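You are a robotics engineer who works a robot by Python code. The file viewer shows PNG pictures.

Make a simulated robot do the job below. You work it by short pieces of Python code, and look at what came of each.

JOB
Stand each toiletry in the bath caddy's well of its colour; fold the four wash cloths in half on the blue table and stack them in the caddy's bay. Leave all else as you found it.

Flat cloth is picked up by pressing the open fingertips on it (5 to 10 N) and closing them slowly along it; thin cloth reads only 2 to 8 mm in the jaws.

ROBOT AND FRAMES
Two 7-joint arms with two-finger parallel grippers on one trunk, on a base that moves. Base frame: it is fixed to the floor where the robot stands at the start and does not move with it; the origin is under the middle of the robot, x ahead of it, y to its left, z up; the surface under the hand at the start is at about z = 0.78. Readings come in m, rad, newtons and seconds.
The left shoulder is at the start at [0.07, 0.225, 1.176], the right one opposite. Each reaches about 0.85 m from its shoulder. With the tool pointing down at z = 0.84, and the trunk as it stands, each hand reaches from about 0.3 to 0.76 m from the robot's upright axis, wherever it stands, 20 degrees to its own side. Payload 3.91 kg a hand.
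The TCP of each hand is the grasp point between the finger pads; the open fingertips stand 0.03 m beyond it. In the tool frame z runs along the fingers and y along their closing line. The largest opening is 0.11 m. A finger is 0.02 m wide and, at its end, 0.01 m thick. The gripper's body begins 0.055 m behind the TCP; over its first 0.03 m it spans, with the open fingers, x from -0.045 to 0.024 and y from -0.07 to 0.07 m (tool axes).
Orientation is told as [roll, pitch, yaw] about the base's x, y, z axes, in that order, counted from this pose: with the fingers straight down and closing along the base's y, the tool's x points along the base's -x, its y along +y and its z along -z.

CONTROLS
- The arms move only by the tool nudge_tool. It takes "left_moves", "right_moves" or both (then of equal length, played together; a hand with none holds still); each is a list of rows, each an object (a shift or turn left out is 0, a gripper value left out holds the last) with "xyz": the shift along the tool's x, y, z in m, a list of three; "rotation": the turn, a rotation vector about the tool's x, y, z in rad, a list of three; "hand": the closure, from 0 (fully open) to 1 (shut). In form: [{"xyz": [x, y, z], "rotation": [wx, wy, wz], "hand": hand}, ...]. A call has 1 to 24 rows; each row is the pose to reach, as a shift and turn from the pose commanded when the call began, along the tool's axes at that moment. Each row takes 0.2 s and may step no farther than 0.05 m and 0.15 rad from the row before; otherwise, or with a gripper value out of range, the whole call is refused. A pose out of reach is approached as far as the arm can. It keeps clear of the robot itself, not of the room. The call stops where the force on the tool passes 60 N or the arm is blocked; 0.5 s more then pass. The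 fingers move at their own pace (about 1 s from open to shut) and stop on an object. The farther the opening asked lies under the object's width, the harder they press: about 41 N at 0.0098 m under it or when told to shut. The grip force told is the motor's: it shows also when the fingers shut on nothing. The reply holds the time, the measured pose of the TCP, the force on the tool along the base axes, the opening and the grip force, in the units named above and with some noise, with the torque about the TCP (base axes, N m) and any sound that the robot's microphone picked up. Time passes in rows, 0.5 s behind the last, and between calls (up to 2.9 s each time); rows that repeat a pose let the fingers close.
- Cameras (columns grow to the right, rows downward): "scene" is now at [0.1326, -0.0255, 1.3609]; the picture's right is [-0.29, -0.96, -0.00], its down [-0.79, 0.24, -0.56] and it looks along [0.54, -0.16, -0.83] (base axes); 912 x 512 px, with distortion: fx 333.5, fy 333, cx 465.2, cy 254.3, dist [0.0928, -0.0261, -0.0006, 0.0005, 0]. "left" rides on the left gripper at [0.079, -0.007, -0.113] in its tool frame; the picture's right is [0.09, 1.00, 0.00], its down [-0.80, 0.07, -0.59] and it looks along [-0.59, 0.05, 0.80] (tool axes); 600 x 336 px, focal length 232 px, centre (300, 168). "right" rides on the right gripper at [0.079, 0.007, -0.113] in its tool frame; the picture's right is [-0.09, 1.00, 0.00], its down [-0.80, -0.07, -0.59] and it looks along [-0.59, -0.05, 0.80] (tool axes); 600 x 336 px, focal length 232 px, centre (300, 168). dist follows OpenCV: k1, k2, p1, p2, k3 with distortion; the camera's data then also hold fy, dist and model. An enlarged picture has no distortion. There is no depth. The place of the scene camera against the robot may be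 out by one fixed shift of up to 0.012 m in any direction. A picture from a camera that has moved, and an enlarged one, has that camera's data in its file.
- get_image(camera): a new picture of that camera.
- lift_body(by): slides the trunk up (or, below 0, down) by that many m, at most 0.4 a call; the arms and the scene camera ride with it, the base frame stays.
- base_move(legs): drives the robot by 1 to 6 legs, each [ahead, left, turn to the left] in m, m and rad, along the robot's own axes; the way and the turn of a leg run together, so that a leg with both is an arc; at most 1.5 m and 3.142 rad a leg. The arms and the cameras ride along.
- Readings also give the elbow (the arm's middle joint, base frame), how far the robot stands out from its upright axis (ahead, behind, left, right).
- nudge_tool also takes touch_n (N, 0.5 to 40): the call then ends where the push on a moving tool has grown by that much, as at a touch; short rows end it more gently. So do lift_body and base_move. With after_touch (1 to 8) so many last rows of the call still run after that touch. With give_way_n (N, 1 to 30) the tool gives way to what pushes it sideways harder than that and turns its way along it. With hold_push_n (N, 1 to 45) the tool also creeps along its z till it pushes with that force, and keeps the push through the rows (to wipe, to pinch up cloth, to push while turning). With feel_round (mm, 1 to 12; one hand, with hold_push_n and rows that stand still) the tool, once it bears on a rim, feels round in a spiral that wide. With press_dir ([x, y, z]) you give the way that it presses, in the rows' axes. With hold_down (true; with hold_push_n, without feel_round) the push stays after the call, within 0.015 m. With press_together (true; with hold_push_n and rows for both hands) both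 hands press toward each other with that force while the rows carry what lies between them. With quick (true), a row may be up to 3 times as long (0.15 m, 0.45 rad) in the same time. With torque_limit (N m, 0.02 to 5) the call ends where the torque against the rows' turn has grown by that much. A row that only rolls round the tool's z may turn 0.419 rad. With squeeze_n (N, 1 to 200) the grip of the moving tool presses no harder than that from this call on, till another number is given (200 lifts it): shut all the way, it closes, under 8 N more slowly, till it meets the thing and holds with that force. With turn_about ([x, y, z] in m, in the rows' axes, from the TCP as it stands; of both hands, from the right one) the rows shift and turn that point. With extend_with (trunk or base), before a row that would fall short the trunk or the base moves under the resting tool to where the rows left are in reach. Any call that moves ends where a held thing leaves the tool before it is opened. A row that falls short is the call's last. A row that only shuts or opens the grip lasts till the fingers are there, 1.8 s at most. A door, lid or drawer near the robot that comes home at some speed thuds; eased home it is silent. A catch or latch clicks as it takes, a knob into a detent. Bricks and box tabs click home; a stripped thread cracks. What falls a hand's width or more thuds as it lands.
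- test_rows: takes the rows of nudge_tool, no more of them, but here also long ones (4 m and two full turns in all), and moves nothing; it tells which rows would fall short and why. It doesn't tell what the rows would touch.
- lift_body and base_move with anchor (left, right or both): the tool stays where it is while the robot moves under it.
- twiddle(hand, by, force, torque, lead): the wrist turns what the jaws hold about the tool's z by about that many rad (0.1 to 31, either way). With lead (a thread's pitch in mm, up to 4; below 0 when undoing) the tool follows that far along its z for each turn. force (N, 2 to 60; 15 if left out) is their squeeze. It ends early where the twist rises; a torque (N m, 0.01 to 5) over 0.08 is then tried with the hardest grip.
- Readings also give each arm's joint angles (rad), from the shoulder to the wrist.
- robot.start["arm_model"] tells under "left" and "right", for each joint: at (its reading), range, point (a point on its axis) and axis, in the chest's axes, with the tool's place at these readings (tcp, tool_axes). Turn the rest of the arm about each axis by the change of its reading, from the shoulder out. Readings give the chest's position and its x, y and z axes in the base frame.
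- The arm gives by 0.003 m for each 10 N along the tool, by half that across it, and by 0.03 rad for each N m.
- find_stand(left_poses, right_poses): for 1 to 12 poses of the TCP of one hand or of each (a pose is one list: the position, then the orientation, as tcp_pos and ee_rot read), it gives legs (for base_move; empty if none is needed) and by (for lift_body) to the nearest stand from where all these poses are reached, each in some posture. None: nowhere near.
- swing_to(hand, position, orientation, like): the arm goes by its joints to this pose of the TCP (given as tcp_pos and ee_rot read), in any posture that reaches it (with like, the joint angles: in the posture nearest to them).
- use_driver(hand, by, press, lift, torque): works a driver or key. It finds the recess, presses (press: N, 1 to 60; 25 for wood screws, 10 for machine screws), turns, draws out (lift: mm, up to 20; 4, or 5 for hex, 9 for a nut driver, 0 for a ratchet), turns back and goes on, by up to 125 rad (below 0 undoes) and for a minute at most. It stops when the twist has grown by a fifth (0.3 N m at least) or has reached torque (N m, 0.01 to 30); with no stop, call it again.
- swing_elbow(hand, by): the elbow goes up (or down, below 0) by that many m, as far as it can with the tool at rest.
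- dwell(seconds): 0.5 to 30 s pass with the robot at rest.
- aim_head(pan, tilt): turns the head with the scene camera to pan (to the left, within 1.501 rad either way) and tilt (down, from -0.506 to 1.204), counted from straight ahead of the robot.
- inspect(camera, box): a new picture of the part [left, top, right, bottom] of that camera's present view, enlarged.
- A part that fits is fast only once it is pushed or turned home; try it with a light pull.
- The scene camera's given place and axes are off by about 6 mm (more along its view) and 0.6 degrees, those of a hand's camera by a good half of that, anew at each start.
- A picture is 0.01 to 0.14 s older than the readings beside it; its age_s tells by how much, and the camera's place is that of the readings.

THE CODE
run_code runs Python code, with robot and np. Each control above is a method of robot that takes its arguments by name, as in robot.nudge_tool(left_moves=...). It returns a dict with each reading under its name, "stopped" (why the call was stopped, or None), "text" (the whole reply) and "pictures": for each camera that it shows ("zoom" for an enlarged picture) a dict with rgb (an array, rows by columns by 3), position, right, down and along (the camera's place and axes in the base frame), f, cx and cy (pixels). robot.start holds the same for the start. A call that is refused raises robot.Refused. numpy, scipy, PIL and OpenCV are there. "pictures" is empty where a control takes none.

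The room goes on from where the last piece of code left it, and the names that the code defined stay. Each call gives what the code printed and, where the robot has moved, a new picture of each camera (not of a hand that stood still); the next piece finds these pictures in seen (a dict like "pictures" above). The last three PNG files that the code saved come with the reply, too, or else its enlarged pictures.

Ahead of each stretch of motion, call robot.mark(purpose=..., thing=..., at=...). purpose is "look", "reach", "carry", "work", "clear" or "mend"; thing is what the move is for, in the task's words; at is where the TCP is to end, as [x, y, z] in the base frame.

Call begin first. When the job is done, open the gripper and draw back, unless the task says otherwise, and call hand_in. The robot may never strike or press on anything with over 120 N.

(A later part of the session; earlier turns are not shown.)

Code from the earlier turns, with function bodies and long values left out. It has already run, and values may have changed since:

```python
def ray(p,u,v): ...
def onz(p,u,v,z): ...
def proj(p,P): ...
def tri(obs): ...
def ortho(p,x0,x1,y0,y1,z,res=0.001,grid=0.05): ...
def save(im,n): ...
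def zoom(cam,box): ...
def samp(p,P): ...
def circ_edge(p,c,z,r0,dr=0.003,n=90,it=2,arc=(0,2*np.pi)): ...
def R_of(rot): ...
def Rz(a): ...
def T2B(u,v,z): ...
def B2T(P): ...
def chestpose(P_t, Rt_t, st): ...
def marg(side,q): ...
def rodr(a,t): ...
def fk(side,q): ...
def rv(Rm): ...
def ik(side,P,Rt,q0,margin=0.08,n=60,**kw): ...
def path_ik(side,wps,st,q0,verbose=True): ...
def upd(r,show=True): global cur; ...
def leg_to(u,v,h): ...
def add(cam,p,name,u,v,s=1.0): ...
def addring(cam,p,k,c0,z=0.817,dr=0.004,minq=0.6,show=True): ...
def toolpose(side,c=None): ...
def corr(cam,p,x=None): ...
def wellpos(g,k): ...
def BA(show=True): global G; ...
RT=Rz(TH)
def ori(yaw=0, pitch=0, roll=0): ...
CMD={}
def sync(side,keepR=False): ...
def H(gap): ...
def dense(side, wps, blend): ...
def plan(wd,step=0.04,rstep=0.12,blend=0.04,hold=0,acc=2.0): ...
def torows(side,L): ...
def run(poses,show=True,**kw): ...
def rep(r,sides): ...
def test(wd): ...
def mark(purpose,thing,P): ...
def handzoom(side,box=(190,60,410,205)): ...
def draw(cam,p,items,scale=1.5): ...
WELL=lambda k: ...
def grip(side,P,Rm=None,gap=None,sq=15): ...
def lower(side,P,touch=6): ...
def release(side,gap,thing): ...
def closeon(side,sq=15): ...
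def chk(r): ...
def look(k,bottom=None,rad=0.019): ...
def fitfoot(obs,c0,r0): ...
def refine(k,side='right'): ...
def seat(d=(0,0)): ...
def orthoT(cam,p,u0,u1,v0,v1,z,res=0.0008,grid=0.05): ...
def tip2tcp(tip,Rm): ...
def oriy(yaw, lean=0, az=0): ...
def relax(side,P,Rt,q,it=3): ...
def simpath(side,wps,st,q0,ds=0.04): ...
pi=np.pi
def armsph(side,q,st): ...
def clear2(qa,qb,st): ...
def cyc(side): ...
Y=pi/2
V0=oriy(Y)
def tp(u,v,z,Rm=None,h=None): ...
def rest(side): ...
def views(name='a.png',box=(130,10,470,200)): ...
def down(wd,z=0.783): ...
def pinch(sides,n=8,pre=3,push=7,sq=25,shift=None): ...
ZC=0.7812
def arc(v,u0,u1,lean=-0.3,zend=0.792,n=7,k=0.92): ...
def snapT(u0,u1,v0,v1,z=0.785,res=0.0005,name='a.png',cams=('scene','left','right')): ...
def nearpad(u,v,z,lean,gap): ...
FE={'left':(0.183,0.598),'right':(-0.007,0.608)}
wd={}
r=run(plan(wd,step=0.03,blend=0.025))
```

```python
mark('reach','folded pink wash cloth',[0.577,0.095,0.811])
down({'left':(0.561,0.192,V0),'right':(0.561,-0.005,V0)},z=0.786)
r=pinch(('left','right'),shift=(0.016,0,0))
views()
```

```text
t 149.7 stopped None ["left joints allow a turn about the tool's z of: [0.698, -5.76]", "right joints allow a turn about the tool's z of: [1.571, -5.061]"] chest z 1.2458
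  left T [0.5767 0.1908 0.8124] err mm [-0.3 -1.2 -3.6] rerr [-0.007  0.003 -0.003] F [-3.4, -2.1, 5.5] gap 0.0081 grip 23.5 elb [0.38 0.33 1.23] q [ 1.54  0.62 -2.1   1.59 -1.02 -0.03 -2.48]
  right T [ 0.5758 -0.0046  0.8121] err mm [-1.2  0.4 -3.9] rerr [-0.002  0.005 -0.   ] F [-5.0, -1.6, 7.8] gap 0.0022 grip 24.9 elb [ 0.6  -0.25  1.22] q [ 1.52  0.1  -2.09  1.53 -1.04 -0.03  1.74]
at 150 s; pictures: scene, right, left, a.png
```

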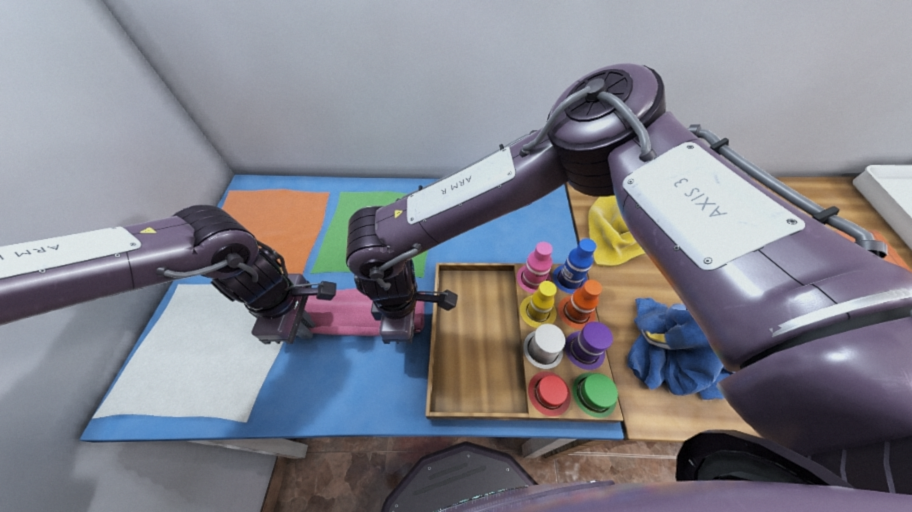

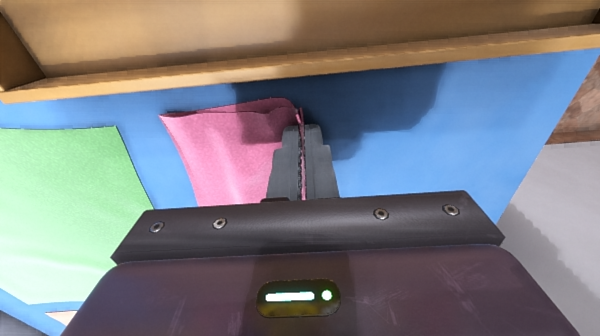

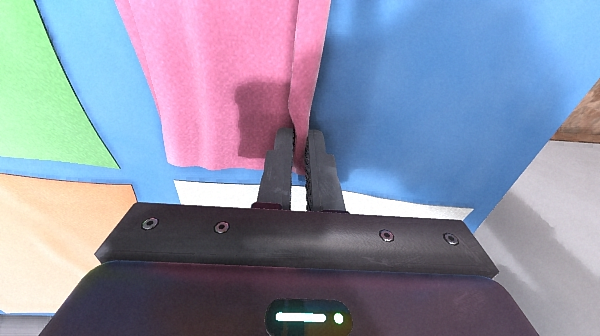

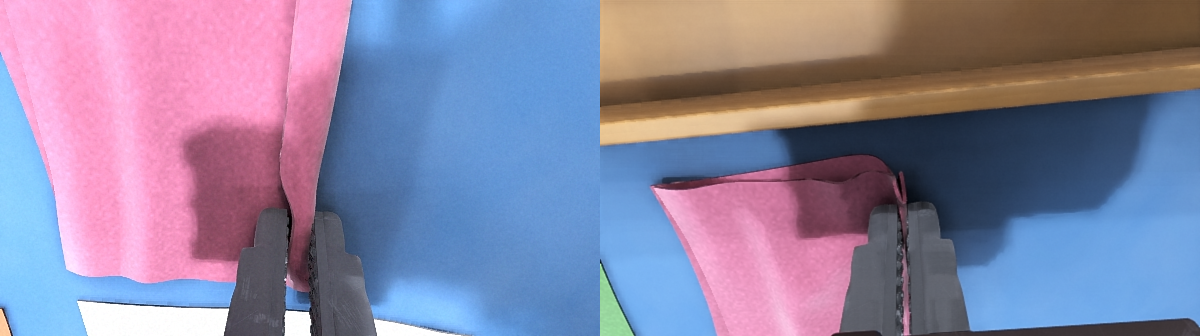

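```python
views('b.png',box=(250,80,360,160))
SP=0.0985
def two(cu,cv,z,rot,lean=0,h=None,sp=None):
    # both hands about the centre (cu,cv); rot: quarter-turn progress; lean toward the fold edge's side
    sp=SP if sp is None else sp
    d=np.array([-np.sin(rot),np.cos(rot)])*sp;Rm=oriy(Y+rot,lean,pi+rot)
    return tp(cu+d[0],cv+d[1],z,Rm,h),tp(cu-d[0],cv-d[1],z,Rm,h)
def twopath(L):
    P=[two(*x) for x in L];return {'left':[p[0] for p in P],'right':[p[1] for p in P]}
mark('carry','folded pink wash cloth',[0.575,-0.17,0.83])
r=run(plan(twopath([(0.585,0.093,0.83,0),(0.60,0.09,0.885,0.05),(0.595,0.075,0.915,0.3)]),step=0.025,blend=0.03));chk(r)
views()
save(zoom('scene',(200,230,480,430))['rgb'],'c.png')
```

```text
t 152.6 stopped None ["left joints allow a turn about the tool's z of: [1.047, -5.061]", "right joints allow a turn about the tool's z of: [1.571, -4.712]"] chest z 1.2445
  left T [0.5664 0.1699 0.9429] err mm [ 0.5  0.8 -2.1] rerr [-0.001 -0.002 -0.003] F [1.3, 0.5, 0.4] gap 0.0081 grip 23.7 elb [0.35 0.35 1.3 ] q [ 1.82  0.71 -2.01  1.87 -1.25  0.1  -2.  ]
  right T [ 0.6259 -0.0199  0.9428] err mm [ 1.8 -0.8 -2.2] rerr [ 0.     0.    -0.001] F [-1.5, 0.2, -1.1] gap 0.0022 grip 24.6 elb [ 0.6  -0.29  1.31] q [ 1.82  0.23 -1.99  1.66 -1.18  0.2   1.42]
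at 154 s; pictures: scene, right, left, b.png, a.png, c.png
```

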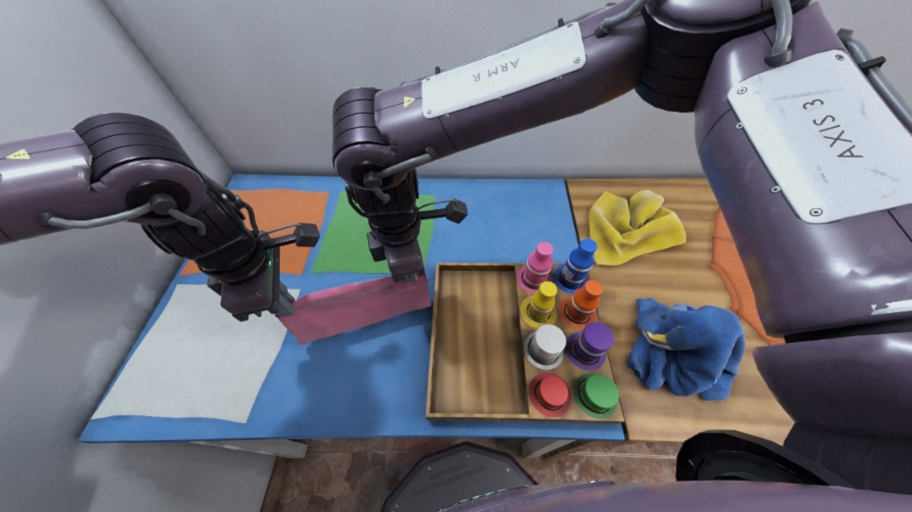

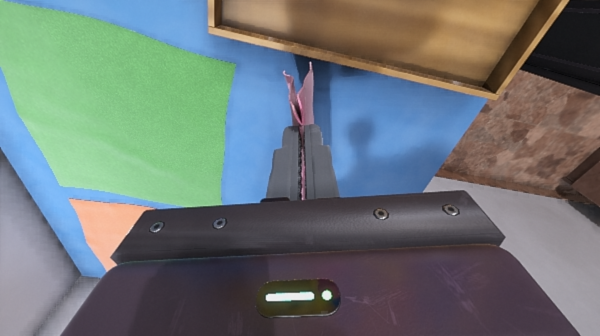

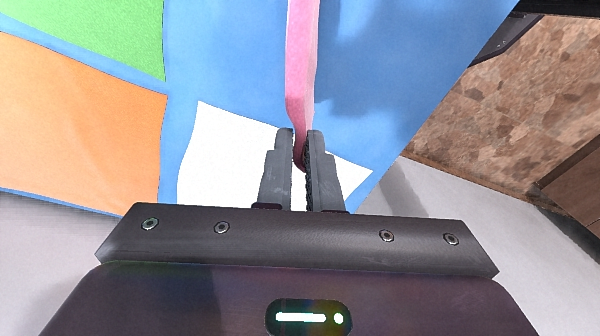

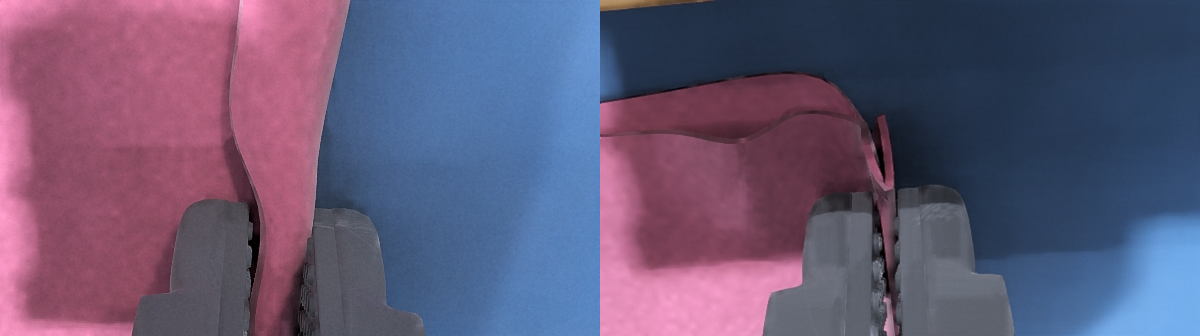

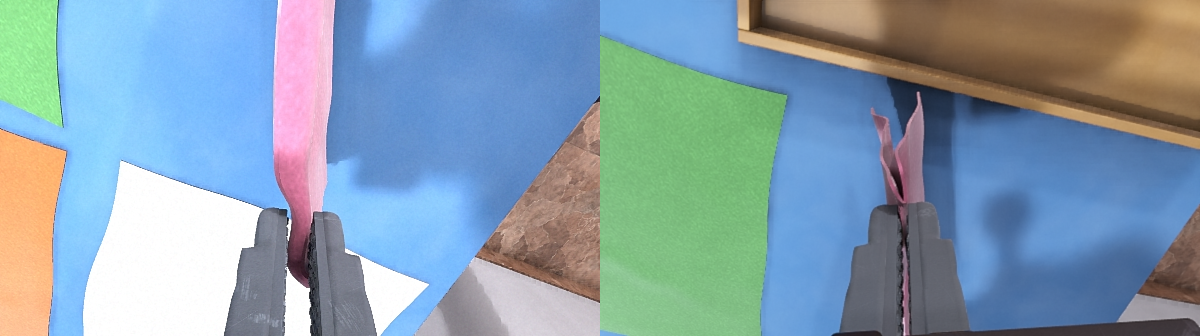

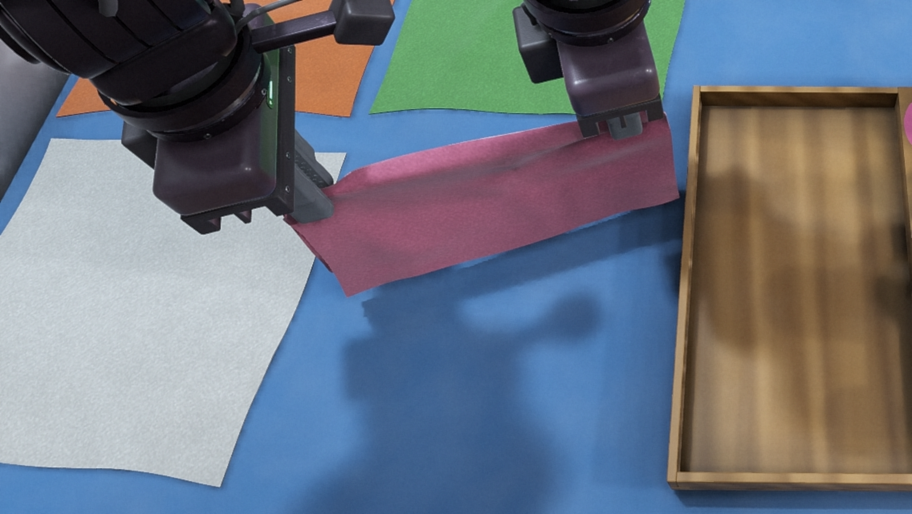

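```python
p=corr('right',seen['right']);P,Rm=toolpose('right')
def intool(u,v,axis,val):
    o,d=ray(p,u,v);o=Rm.T@(o-P);d=Rm.T@d;return o+d*(val-o[axis])/d[axis]
for uv in ((146,210),(463,190)): print('rail',intool(*uv,2,-0.055))
for uv in ((111,258),(505,237),(100,280),(525,270),(62,333),(570,320)): print('body',intool(*uv,0,0.024))
zb=zoom('scene',(400,235,640,435))
save(orthoT('scene',zb,0.40,0.76,-0.40,0.0,0.812,res=0.0005),'a.png')
ps=corr('scene',zb)
```

```text
rail [ 0.0236 -0.0536 -0.055 ]
rail [ 0.024   0.0534 -0.055 ]
body [ 0.024  -0.0532 -0.0737]
body [ 0.024   0.0539 -0.0733]
body [ 0.024  -0.0518 -0.0801]
body [ 0.024   0.0522 -0.0823]
body [ 0.024  -0.0519 -0.092 ]
body [ 0.024   0.0528 -0.0926]
at 154 s; pictures: a.png
```

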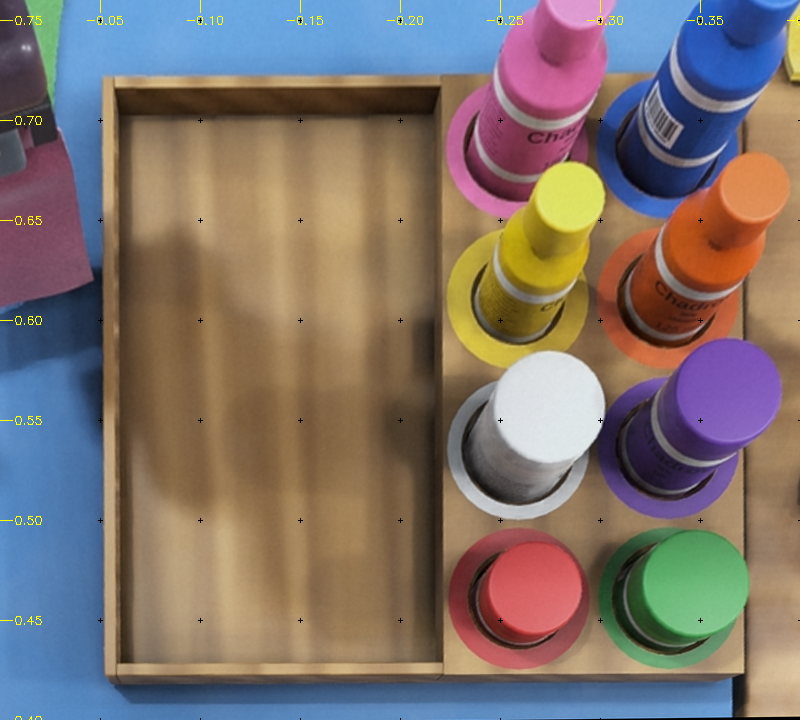

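```python
UB=0.573;Q=pi/2
def drape(zf,ve=-0.077,Lh=0.089):
    return [(UB,ve+0.002,zf+Lh+0.012,Q,0.0),(UB,ve-0.30*Lh,zf+0.88*Lh,Q,0.04),(UB,ve-0.70*Lh,zf+0.52*Lh,Q,0.08),(UB,ve-0.93*Lh,zf+0.17*Lh,Q,0.1),(UB,ve-Lh,zf+0.008,Q,0.1)]
r=run(plan(twopath([(0.585,0.04,0.92,0.75),(0.578,0.0,0.92,1.2),(UB,-0.055,0.92,Q)]+drape(0.79)),step=0.022,rstep=0.11,blend=0.02));chk(r)
views()
save(zoom('scene',(340,235,640,435))['rgb'],'c.png')
```

```text
t 159.0 stopped None ["left joints allow a turn about the tool's z of: [1.745, -3.142]", "right joints allow a turn about the tool's z of: [3.316, -2.967]"] chest z 1.2493
  left T [ 0.4749 -0.1615  0.8254] err mm [ 0.4  1.5 -2.5] rerr [ 0.002  0.004 -0.   ] F [1.4, 0.7, 1.3] gap 0.0085 grip 24.0 elb [0.48 0.13 1.21] q [ 1.45 -0.16 -2.02  1.69 -1.06 -0.17 -0.04]
  right T [ 0.6729 -0.1639  0.8253] err mm [ 1.4 -0.8 -2.6] rerr [ 0.002 -0.004 -0.002] F [-2.1, -0.8, 1.5] gap 0.0022 grip 24.9 elb [ 0.61 -0.36  1.26] q [ 1.65  0.47 -2.23  1.62 -1.04  0.02 -0.13]
at 159 s; pictures: scene, right, left, a.png, c.png
```

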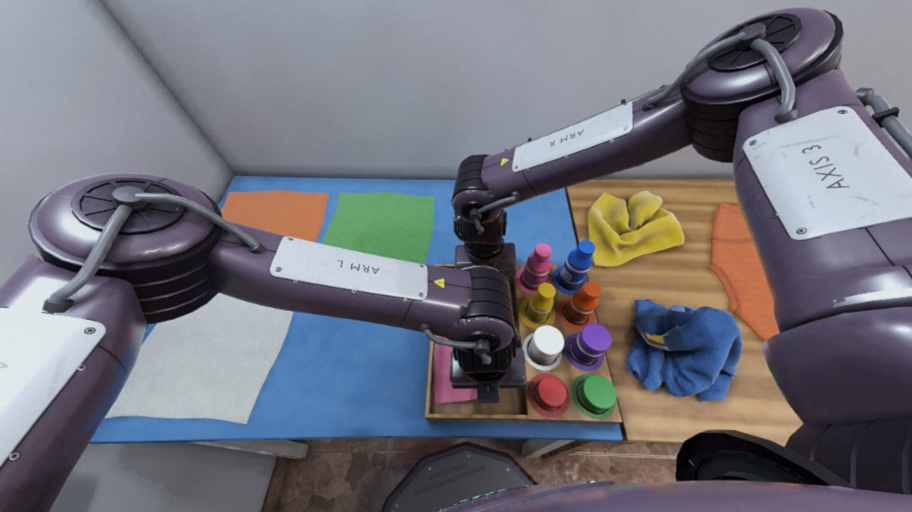

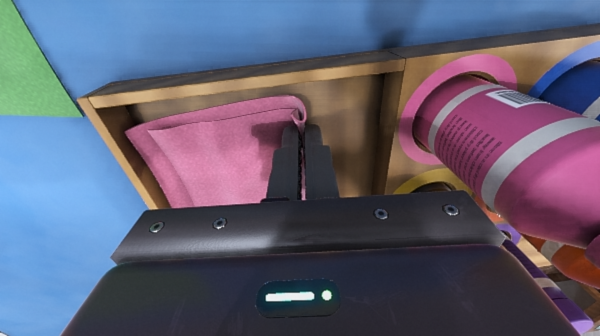

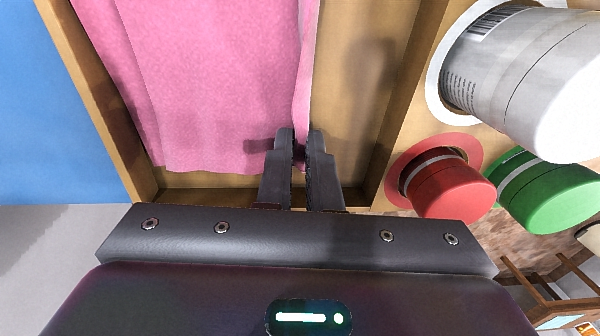

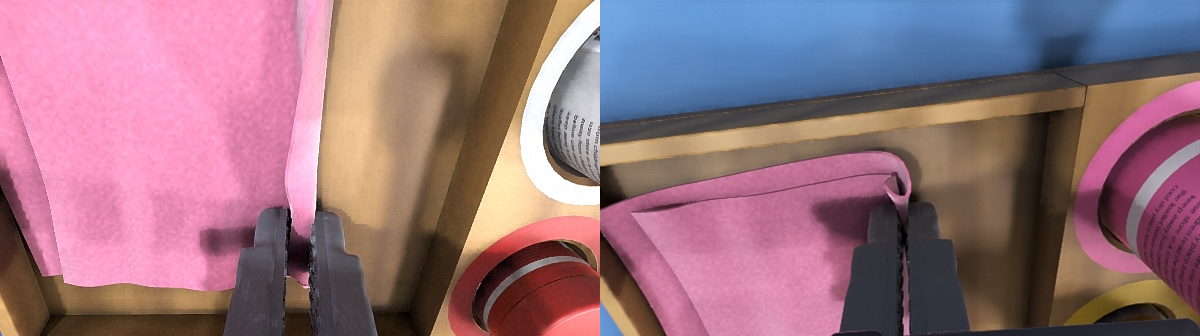

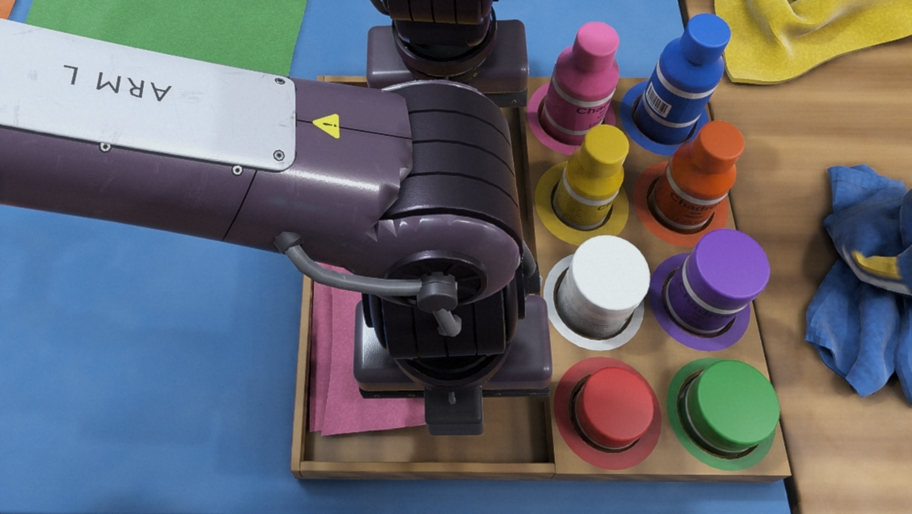

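```python
for s in ('left','right'): sync(s,True)
def baypad(v,z,lean,gap,du=0):
    # pose by the inner (left) pad's bottom edge
    Rm=oriy(pi,lean,-pi/2);d=Rm[:,1]*(1 if Rm[1,1]<0 else -1)
    return [(np.array([UB+du+sg*SP,v,z])+d*gap/2-0.03*Rm[:,2],Rm,H(gap) if gap>0.004 else 1.0) for sg in (-1,1)]
def bayrows(L):
    P=[baypad(*x) for x in L];return {'left':[p[0] for p in P],'right':[p[1] for p in P]}
mark('clear','folded pink wash cloth',[0.575,-0.185,0.83])
r=run(bayrows([(-0.166,0.797,0.1,0.004),(-0.169,0.797,0.11,0.004),(-0.169,0.797,0.12,0.016),(-0.169,0.797,0.13,0.024),(-0.169,0.797,0.14,0.033),(-0.169,0.797,0.14,0.033)]));chk(r)
views()
```

```text
t 160.5 stopped None ["left joints allow a turn about the tool's z of: [1.571, -3.316]", "right joints allow a turn about the tool's z of: [3.316, -2.967]"] chest z 1.2493
  left T [ 0.4746 -0.1811  0.8286] err mm [ 0.1  0.  -0.4] rerr [ 0.004  0.003 -0.002] F [-0.1, 0.6, 0.0] gap 0.0333 grip 0.1 elb [0.48 0.12 1.2 ] q [ 1.44 -0.18 -2.    1.67 -1.04 -0.17 -0.04]
  right T [ 0.672  -0.1815  0.8289] err mm [ 0.5 -0.3 -0.1] rerr [ 0.004 -0.    -0.003] F [-0.3, 2.2, 2.7] gap 0.0329 grip 0.1 elb [ 0.61 -0.37  1.26] q [ 1.66  0.49 -2.25  1.64 -1.07  0.01 -0.14]
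at 161 s; pictures: scene, right, left, a.png
```

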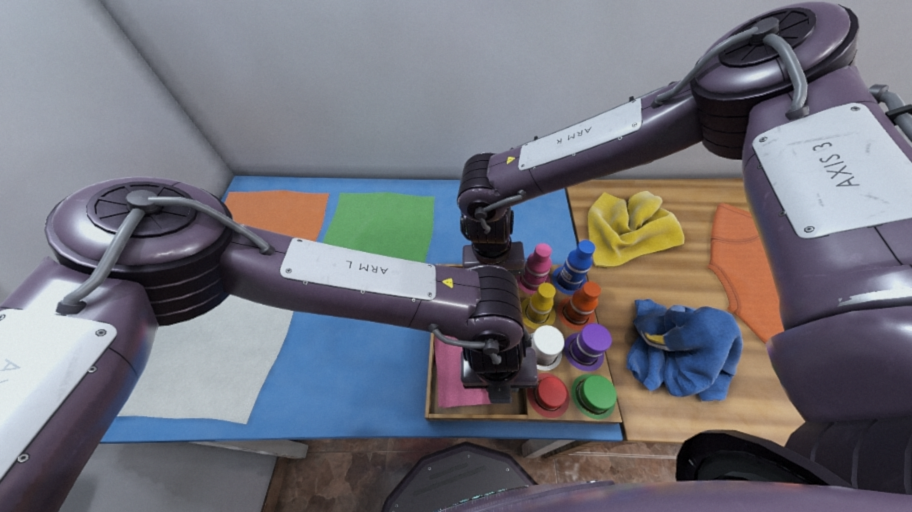

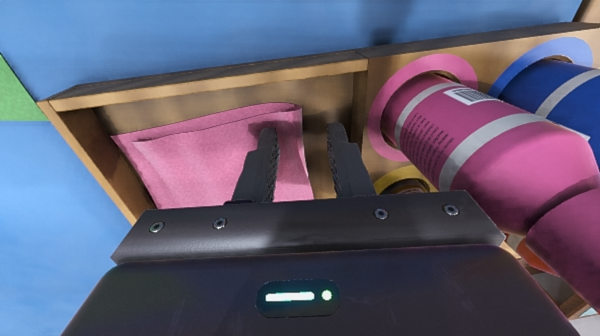

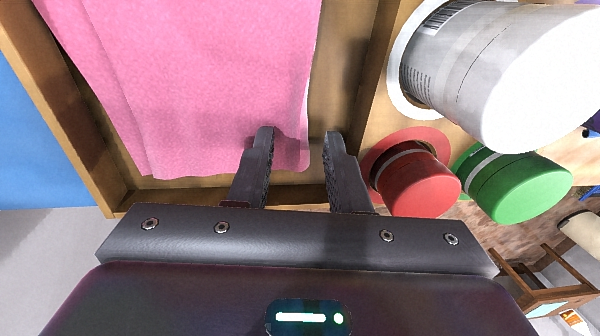

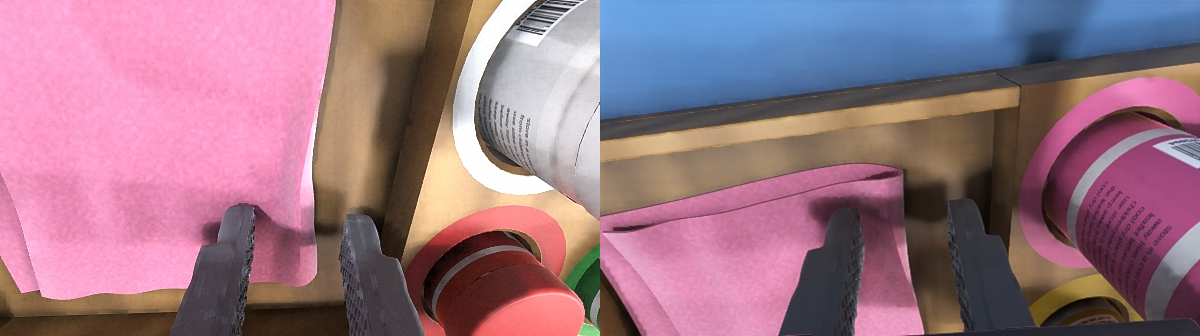

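```python
mark('reach','green wash cloth',[0.724,0.10,0.81])
h=H(0.033)
L=[(UB,-0.178,0.83,Q,0.13,h),(0.59,-0.11,0.865,Q-0.15,0.05,h),(0.65,0.01,0.87,0.75,0,h),(0.72,0.095,0.85,0.03,0,h),(0.724,0.10,0.808,0,0,h)]
r=run(plan(twopath(L),step=0.04,rstep=0.13,blend=0.03));chk(r)
_=snapT(0.66,0.80,-0.07,0.26,z=0.781,res=0.0004)
_=snapT(0.40,0.75,-0.27,-0.02,z=0.793,res=0.0005,name='b.png',cams=('scene',))
```

```text
t 165.1 stopped None ["left joints allow a turn about the tool's z of: [0.524, -6.283]", "right joints allow a turn about the tool's z of: [2.094, -4.712]"] chest z 1.2499
  left T [0.7247 0.1983 0.838 ] err mm [ 0.7 -0.2 -0. ] rerr [-0.    -0.003 -0.001] F [0.4, 0.1, 0.5] gap 0.0333 grip 0.0 elb [0.46 0.22 1.24] q [ 1.57  0.16 -2.3   0.89 -0.96  0.43 -2.57]
  right T [0.7237 0.0017 0.8383] err mm [-0.3  0.2  0.3] rerr [ 0.002 -0.003  0.002] F [-1.0, -0.4, 1.1] gap 0.0329 grip 0.1 elb [ 0.6  -0.24  1.2 ] q [ 1.43  0.07 -1.88  0.96 -1.22  0.06  1.22]
at 165 s; pictures: scene, right, left, a.png, b.png
```

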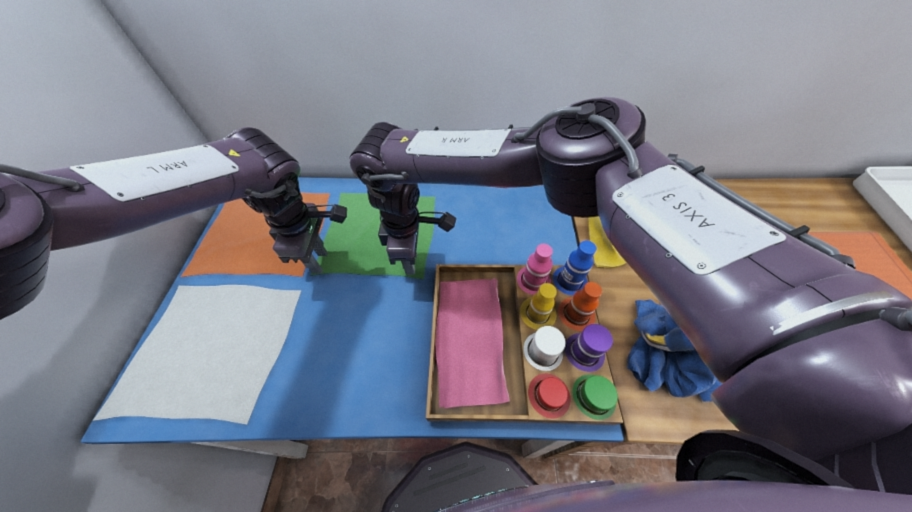

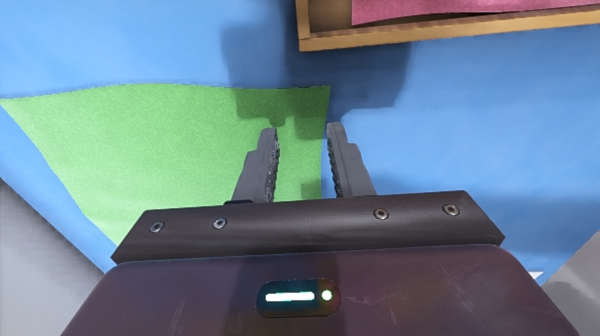

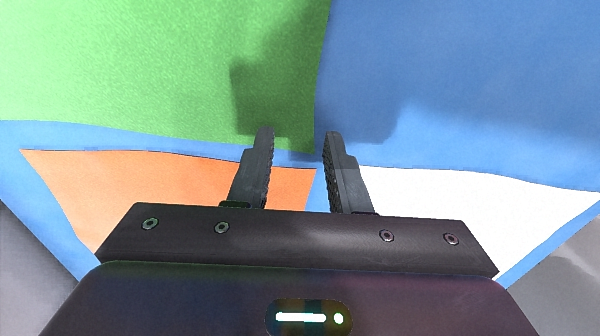

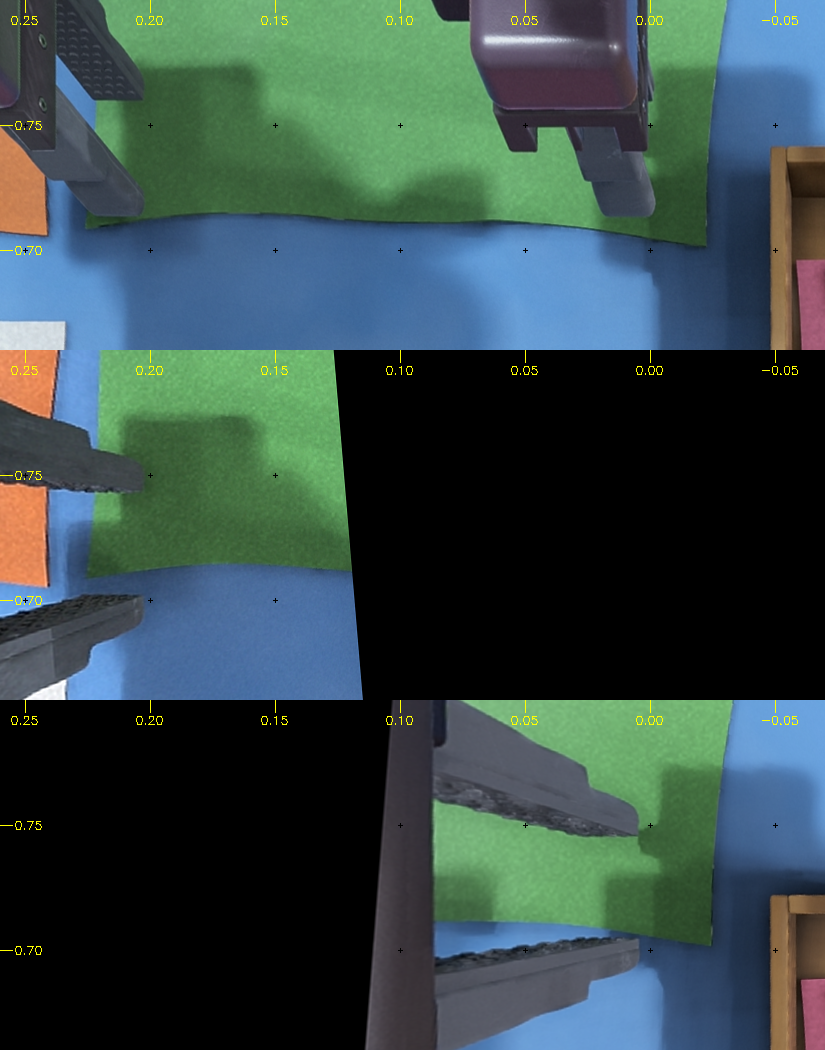

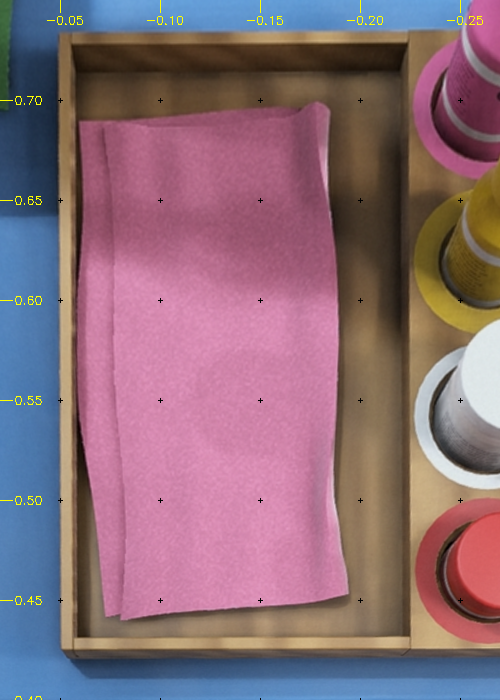

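```python
mark('reach','green wash cloth',[0.738,0.10,0.811])
down({'left':(0.726,0.1985,V0),'right':(0.7195,0.0015,V0)},z=0.785)
r=pinch(('left','right'),shift=(0.015,0,0))
views(box=(230,60,380,170))
```

```text
t 169.2 stopped None ["left joints allow a turn about the tool's z of: [0.524, -5.934]", "right joints allow a turn about the tool's z of: [3.84, -4.538]"] chest z 1.25
  left T [0.7411 0.1985 0.8114] err mm [ 0.1 -0.  -3.6] rerr [-0.003  0.004  0.004] F [-2.4, -0.7, 4.9] gap 0.0022 grip 25.0 elb [0.47 0.18 1.2 ] q [ 1.46  0.02 -2.4   0.6  -0.92  0.57 -2.61]
  right T [0.7332 0.0017 0.8112] err mm [-1.3  0.2 -3.8] rerr [ 0.002  0.005 -0.   ] F [-3.6, -2.4, 6.9] gap 0.0022 grip 25.3 elb [ 0.59 -0.22  1.18] q [ 1.37 -0.   -1.92  0.78 -1.18  0.1   1.13]
at 169 s; pictures: scene, right, left, a.png
```

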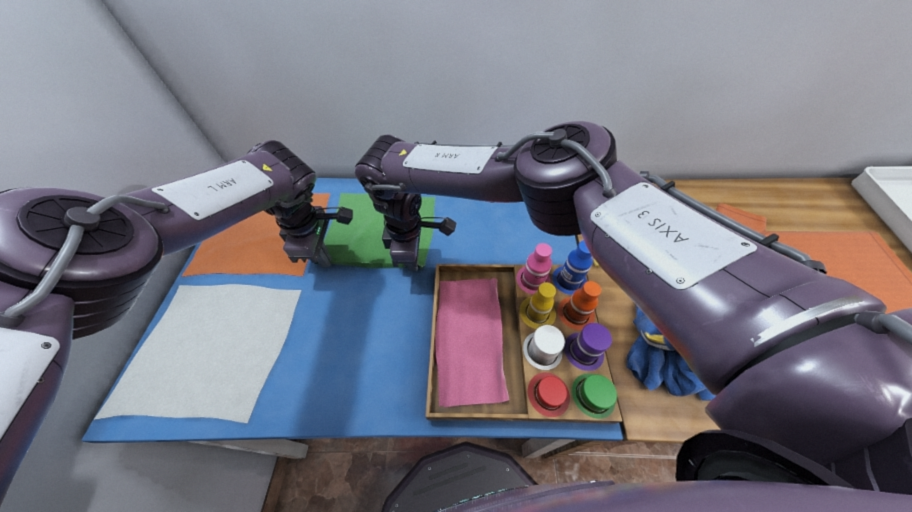

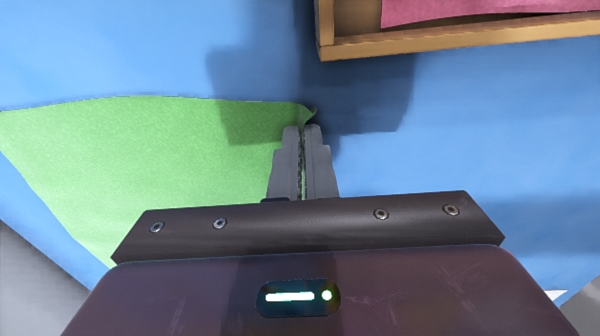

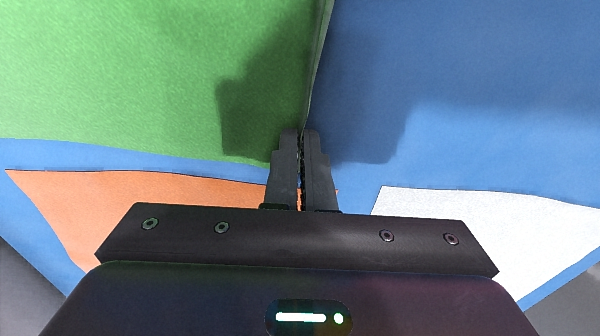

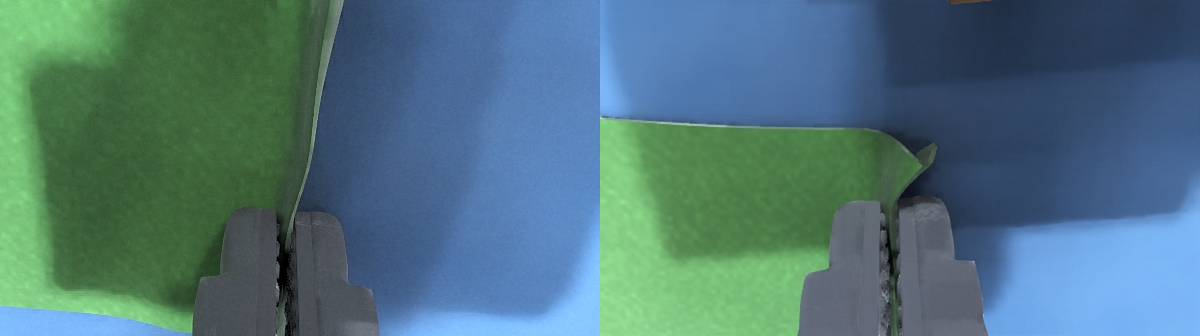

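```python
def arc2(v,u0,u1,z0=0.80,lean=-0.3,zend=0.792,n=7,k=0.9):
    uc=(u0+u1)/2;R=(u1-u0)/2;L=[]
    for i in range(1,n+1):
        a=pi*i/n;L.append(tp(uc-R*np.cos(a),v,ZC+k*R*np.sin(a)+(zend-ZC)*(i/n)**3,oriy(Y,lean*i/n)))
    return L
mark('work','green wash cloth',[0.645,0.096,0.82])
wd={}
for s,v,du in (('left',0.1955,0.003),('right',-0.0015,-0.003)):
    wd[s]=[tp(0.725+du,v+0.002,0.797),tp(0.60+du,v,0.798),tp(0.452+du,v,0.798)]+arc2(v,0.452+du,0.635+du)
r=run(plan(wd,step=0.026,blend=0.012));chk(r)
views()
_=snapT(0.50,0.70,-0.07,0.26,z=0.781,res=0.0004,name='b.png')
```

```text
t 174.3 stopped None ["left joints allow a turn about the tool's z of: [0.524, -5.934]", "right joints allow a turn about the tool's z of: [1.92, -4.712]"] chest z 1.2491
  left T [0.6475 0.1947 0.82  ] err mm [ 0.6 -0.8 -0.7] rerr [ 0.002 -0.002 -0.001] F [0.8, 1.7, 4.7] gap 0.0022 grip 25.6 elb [0.46 0.21 1.21] q [ 1.49  0.12 -2.28  0.81 -1.25  0.55 -2.72]
  right T [ 0.6419 -0.0016  0.8184] err mm [ 1.1 -0.1 -2.3] rerr [ 0.002 -0.003  0.002] F [-2.0, -2.6, 1.3] gap 0.0022 grip 26.0 elb [ 0.6  -0.24  1.21] q [ 1.46  0.04 -2.06  1.05 -1.14  0.43  1.35]
at 174 s; pictures: scene, right, left, a.png, b.png
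```

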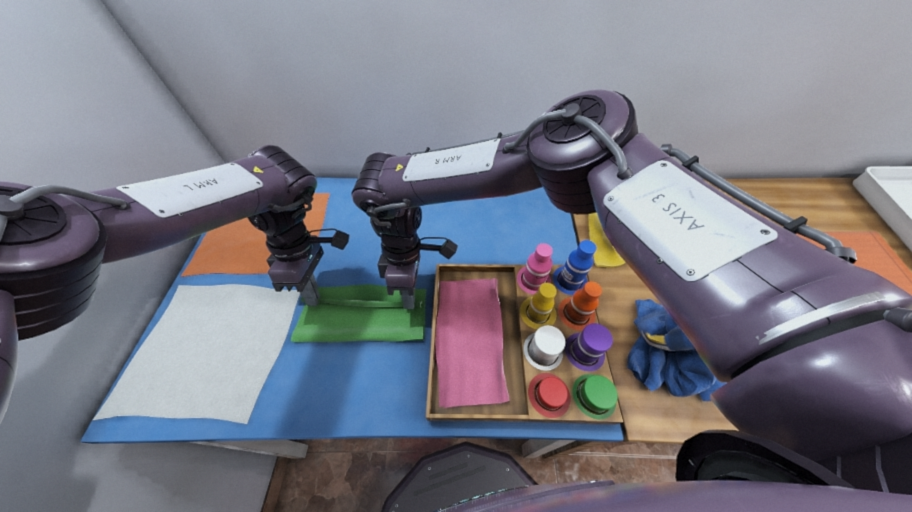

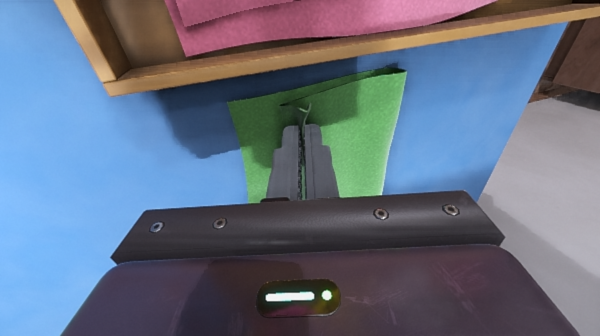

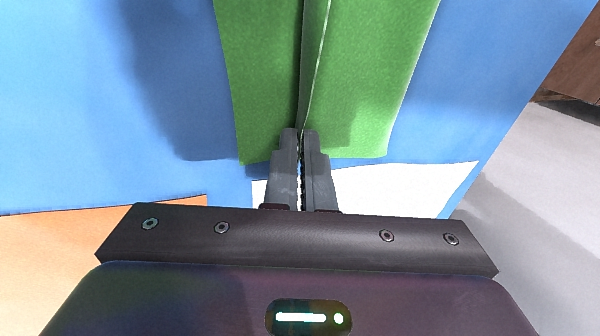

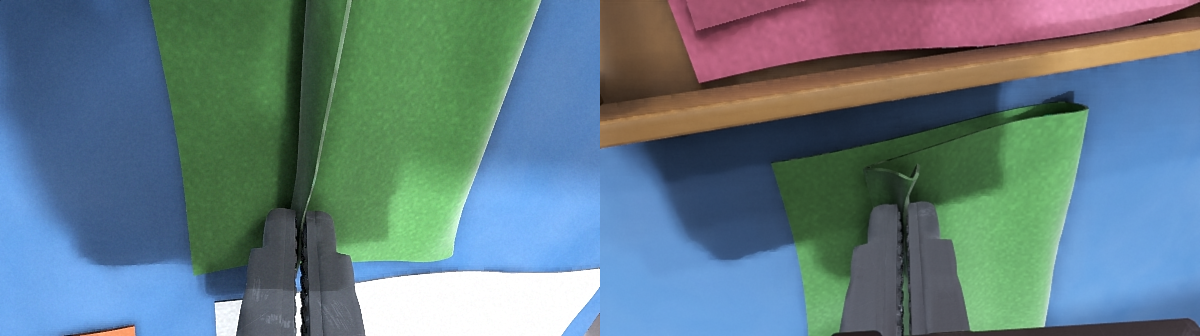

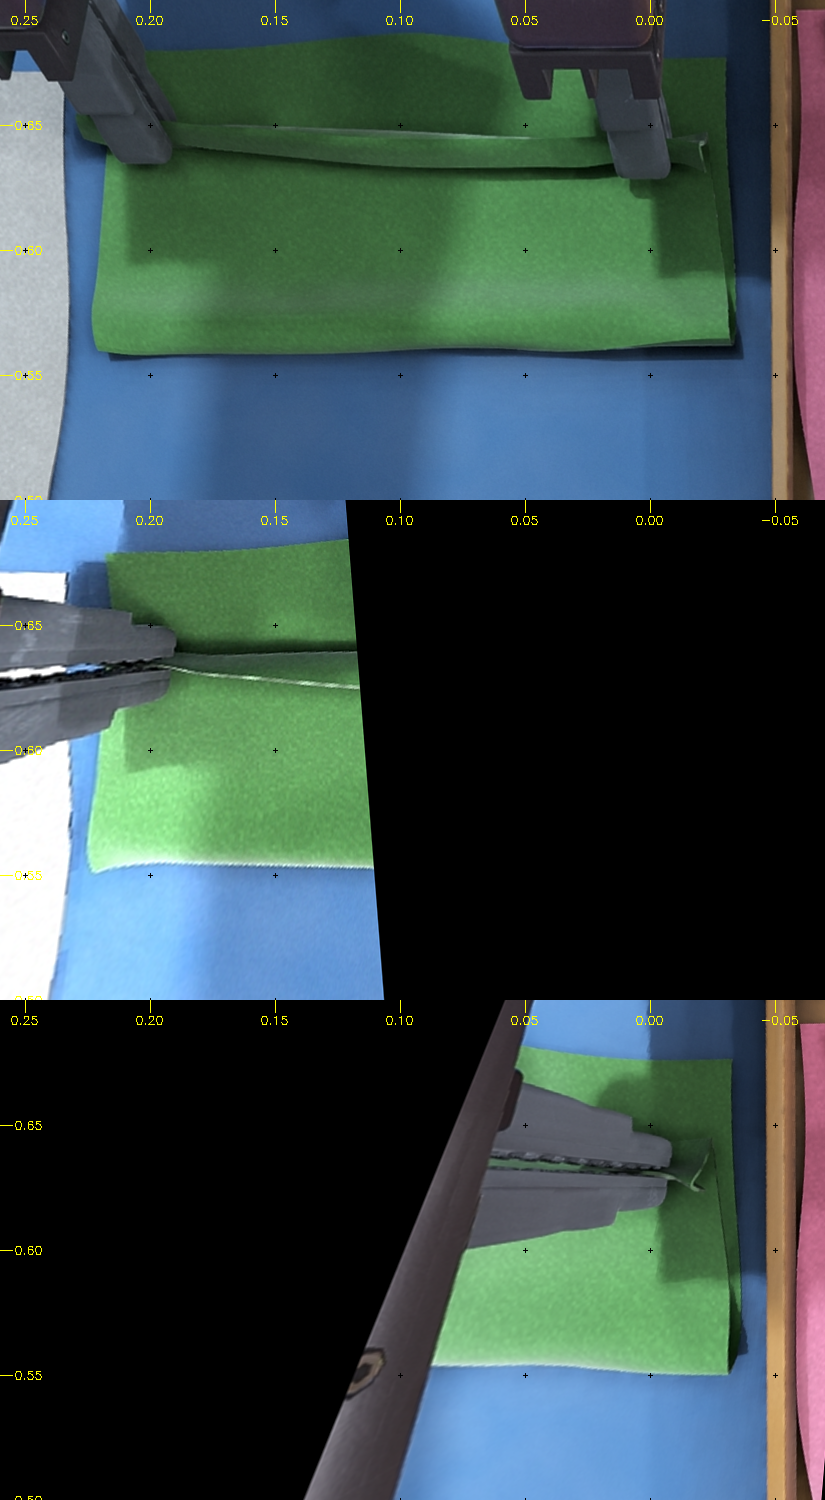

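```python
def tipover(U,vs):
    # U: near pad position per hand at release
    poses={}
    for s in U:
        u,v=U[s],vs[s];c=CMD[s]
        a=tp(u,v,0.791,oriy(Y,-0.3),1.0)
        L=[((c[0]+a[0])/2,a[1],1.0),a] if np.linalg.norm(c[0]-a[0])>0.003 else []
        for du,z,ln,g in ((0,0.793,-0.27,0.016),(0.001,0.794,-0.2,0.028),(0.003,0.795,-0.14,0.036),(0.009,0.796,-0.09,0.038),(0.017,0.798,-0.05,0.038),(0.025,0.803,-0.02,0.038),(0.03,0.815,0,0.038)):
            L.append(nearpad(u+du,v,z+max(0,-ln)*g*0.6,ln,g))
        poses[s]=L
    return poses
VS={'left':0.1955,'right':-0.0015}
mark('work','green wash cloth',[0.69,0.096,0.84])
r=run(tipover({'left':0.649,'right':0.644},VS),show=False);chk(r)
mark('reach','folded green wash cloth',[0.577,0.096,0.81])
r=run(plan({s:[tp(0.68,v,0.84),tp(0.59,v,0.84,V0,H(0.036)),tp(0.577,v,0.812)] for s,v in VS.items()},step=0.03,blend=0.025));chk(r)
_=snapT(0.52,0.72,-0.07,0.26,res=0.0004)
```

```text
t 179.2 stopped None ["left joints allow a turn about the tool's z of: [0.698, -5.585]", "right joints allow a turn about the tool's z of: [1.396, -5.061]"] chest z 1.2466
  left T [0.5776 0.1957 0.8405] err mm [ 0.6  0.2 -1.5] rerr [-0.    -0.003 -0.005] F [0.9, -0.3, 0.4] gap 0.0355 grip 0.0 elb [0.37 0.34 1.25] q [ 1.64  0.65 -2.14  1.66 -1.03  0.   -2.44]
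  right T [ 0.5781 -0.0015  0.8398] err mm [ 1.1  0.  -2.2] rerr [ 0.002 -0.002 -0.   ] F [1.4, -0.5, 0.2] gap 0.0348 grip 0.0 elb [ 0.6  -0.26  1.23] q [ 1.53  0.14 -2.    1.58 -1.13 -0.05  1.74]
at 179 s; pictures: scene, right, left, a.png
```

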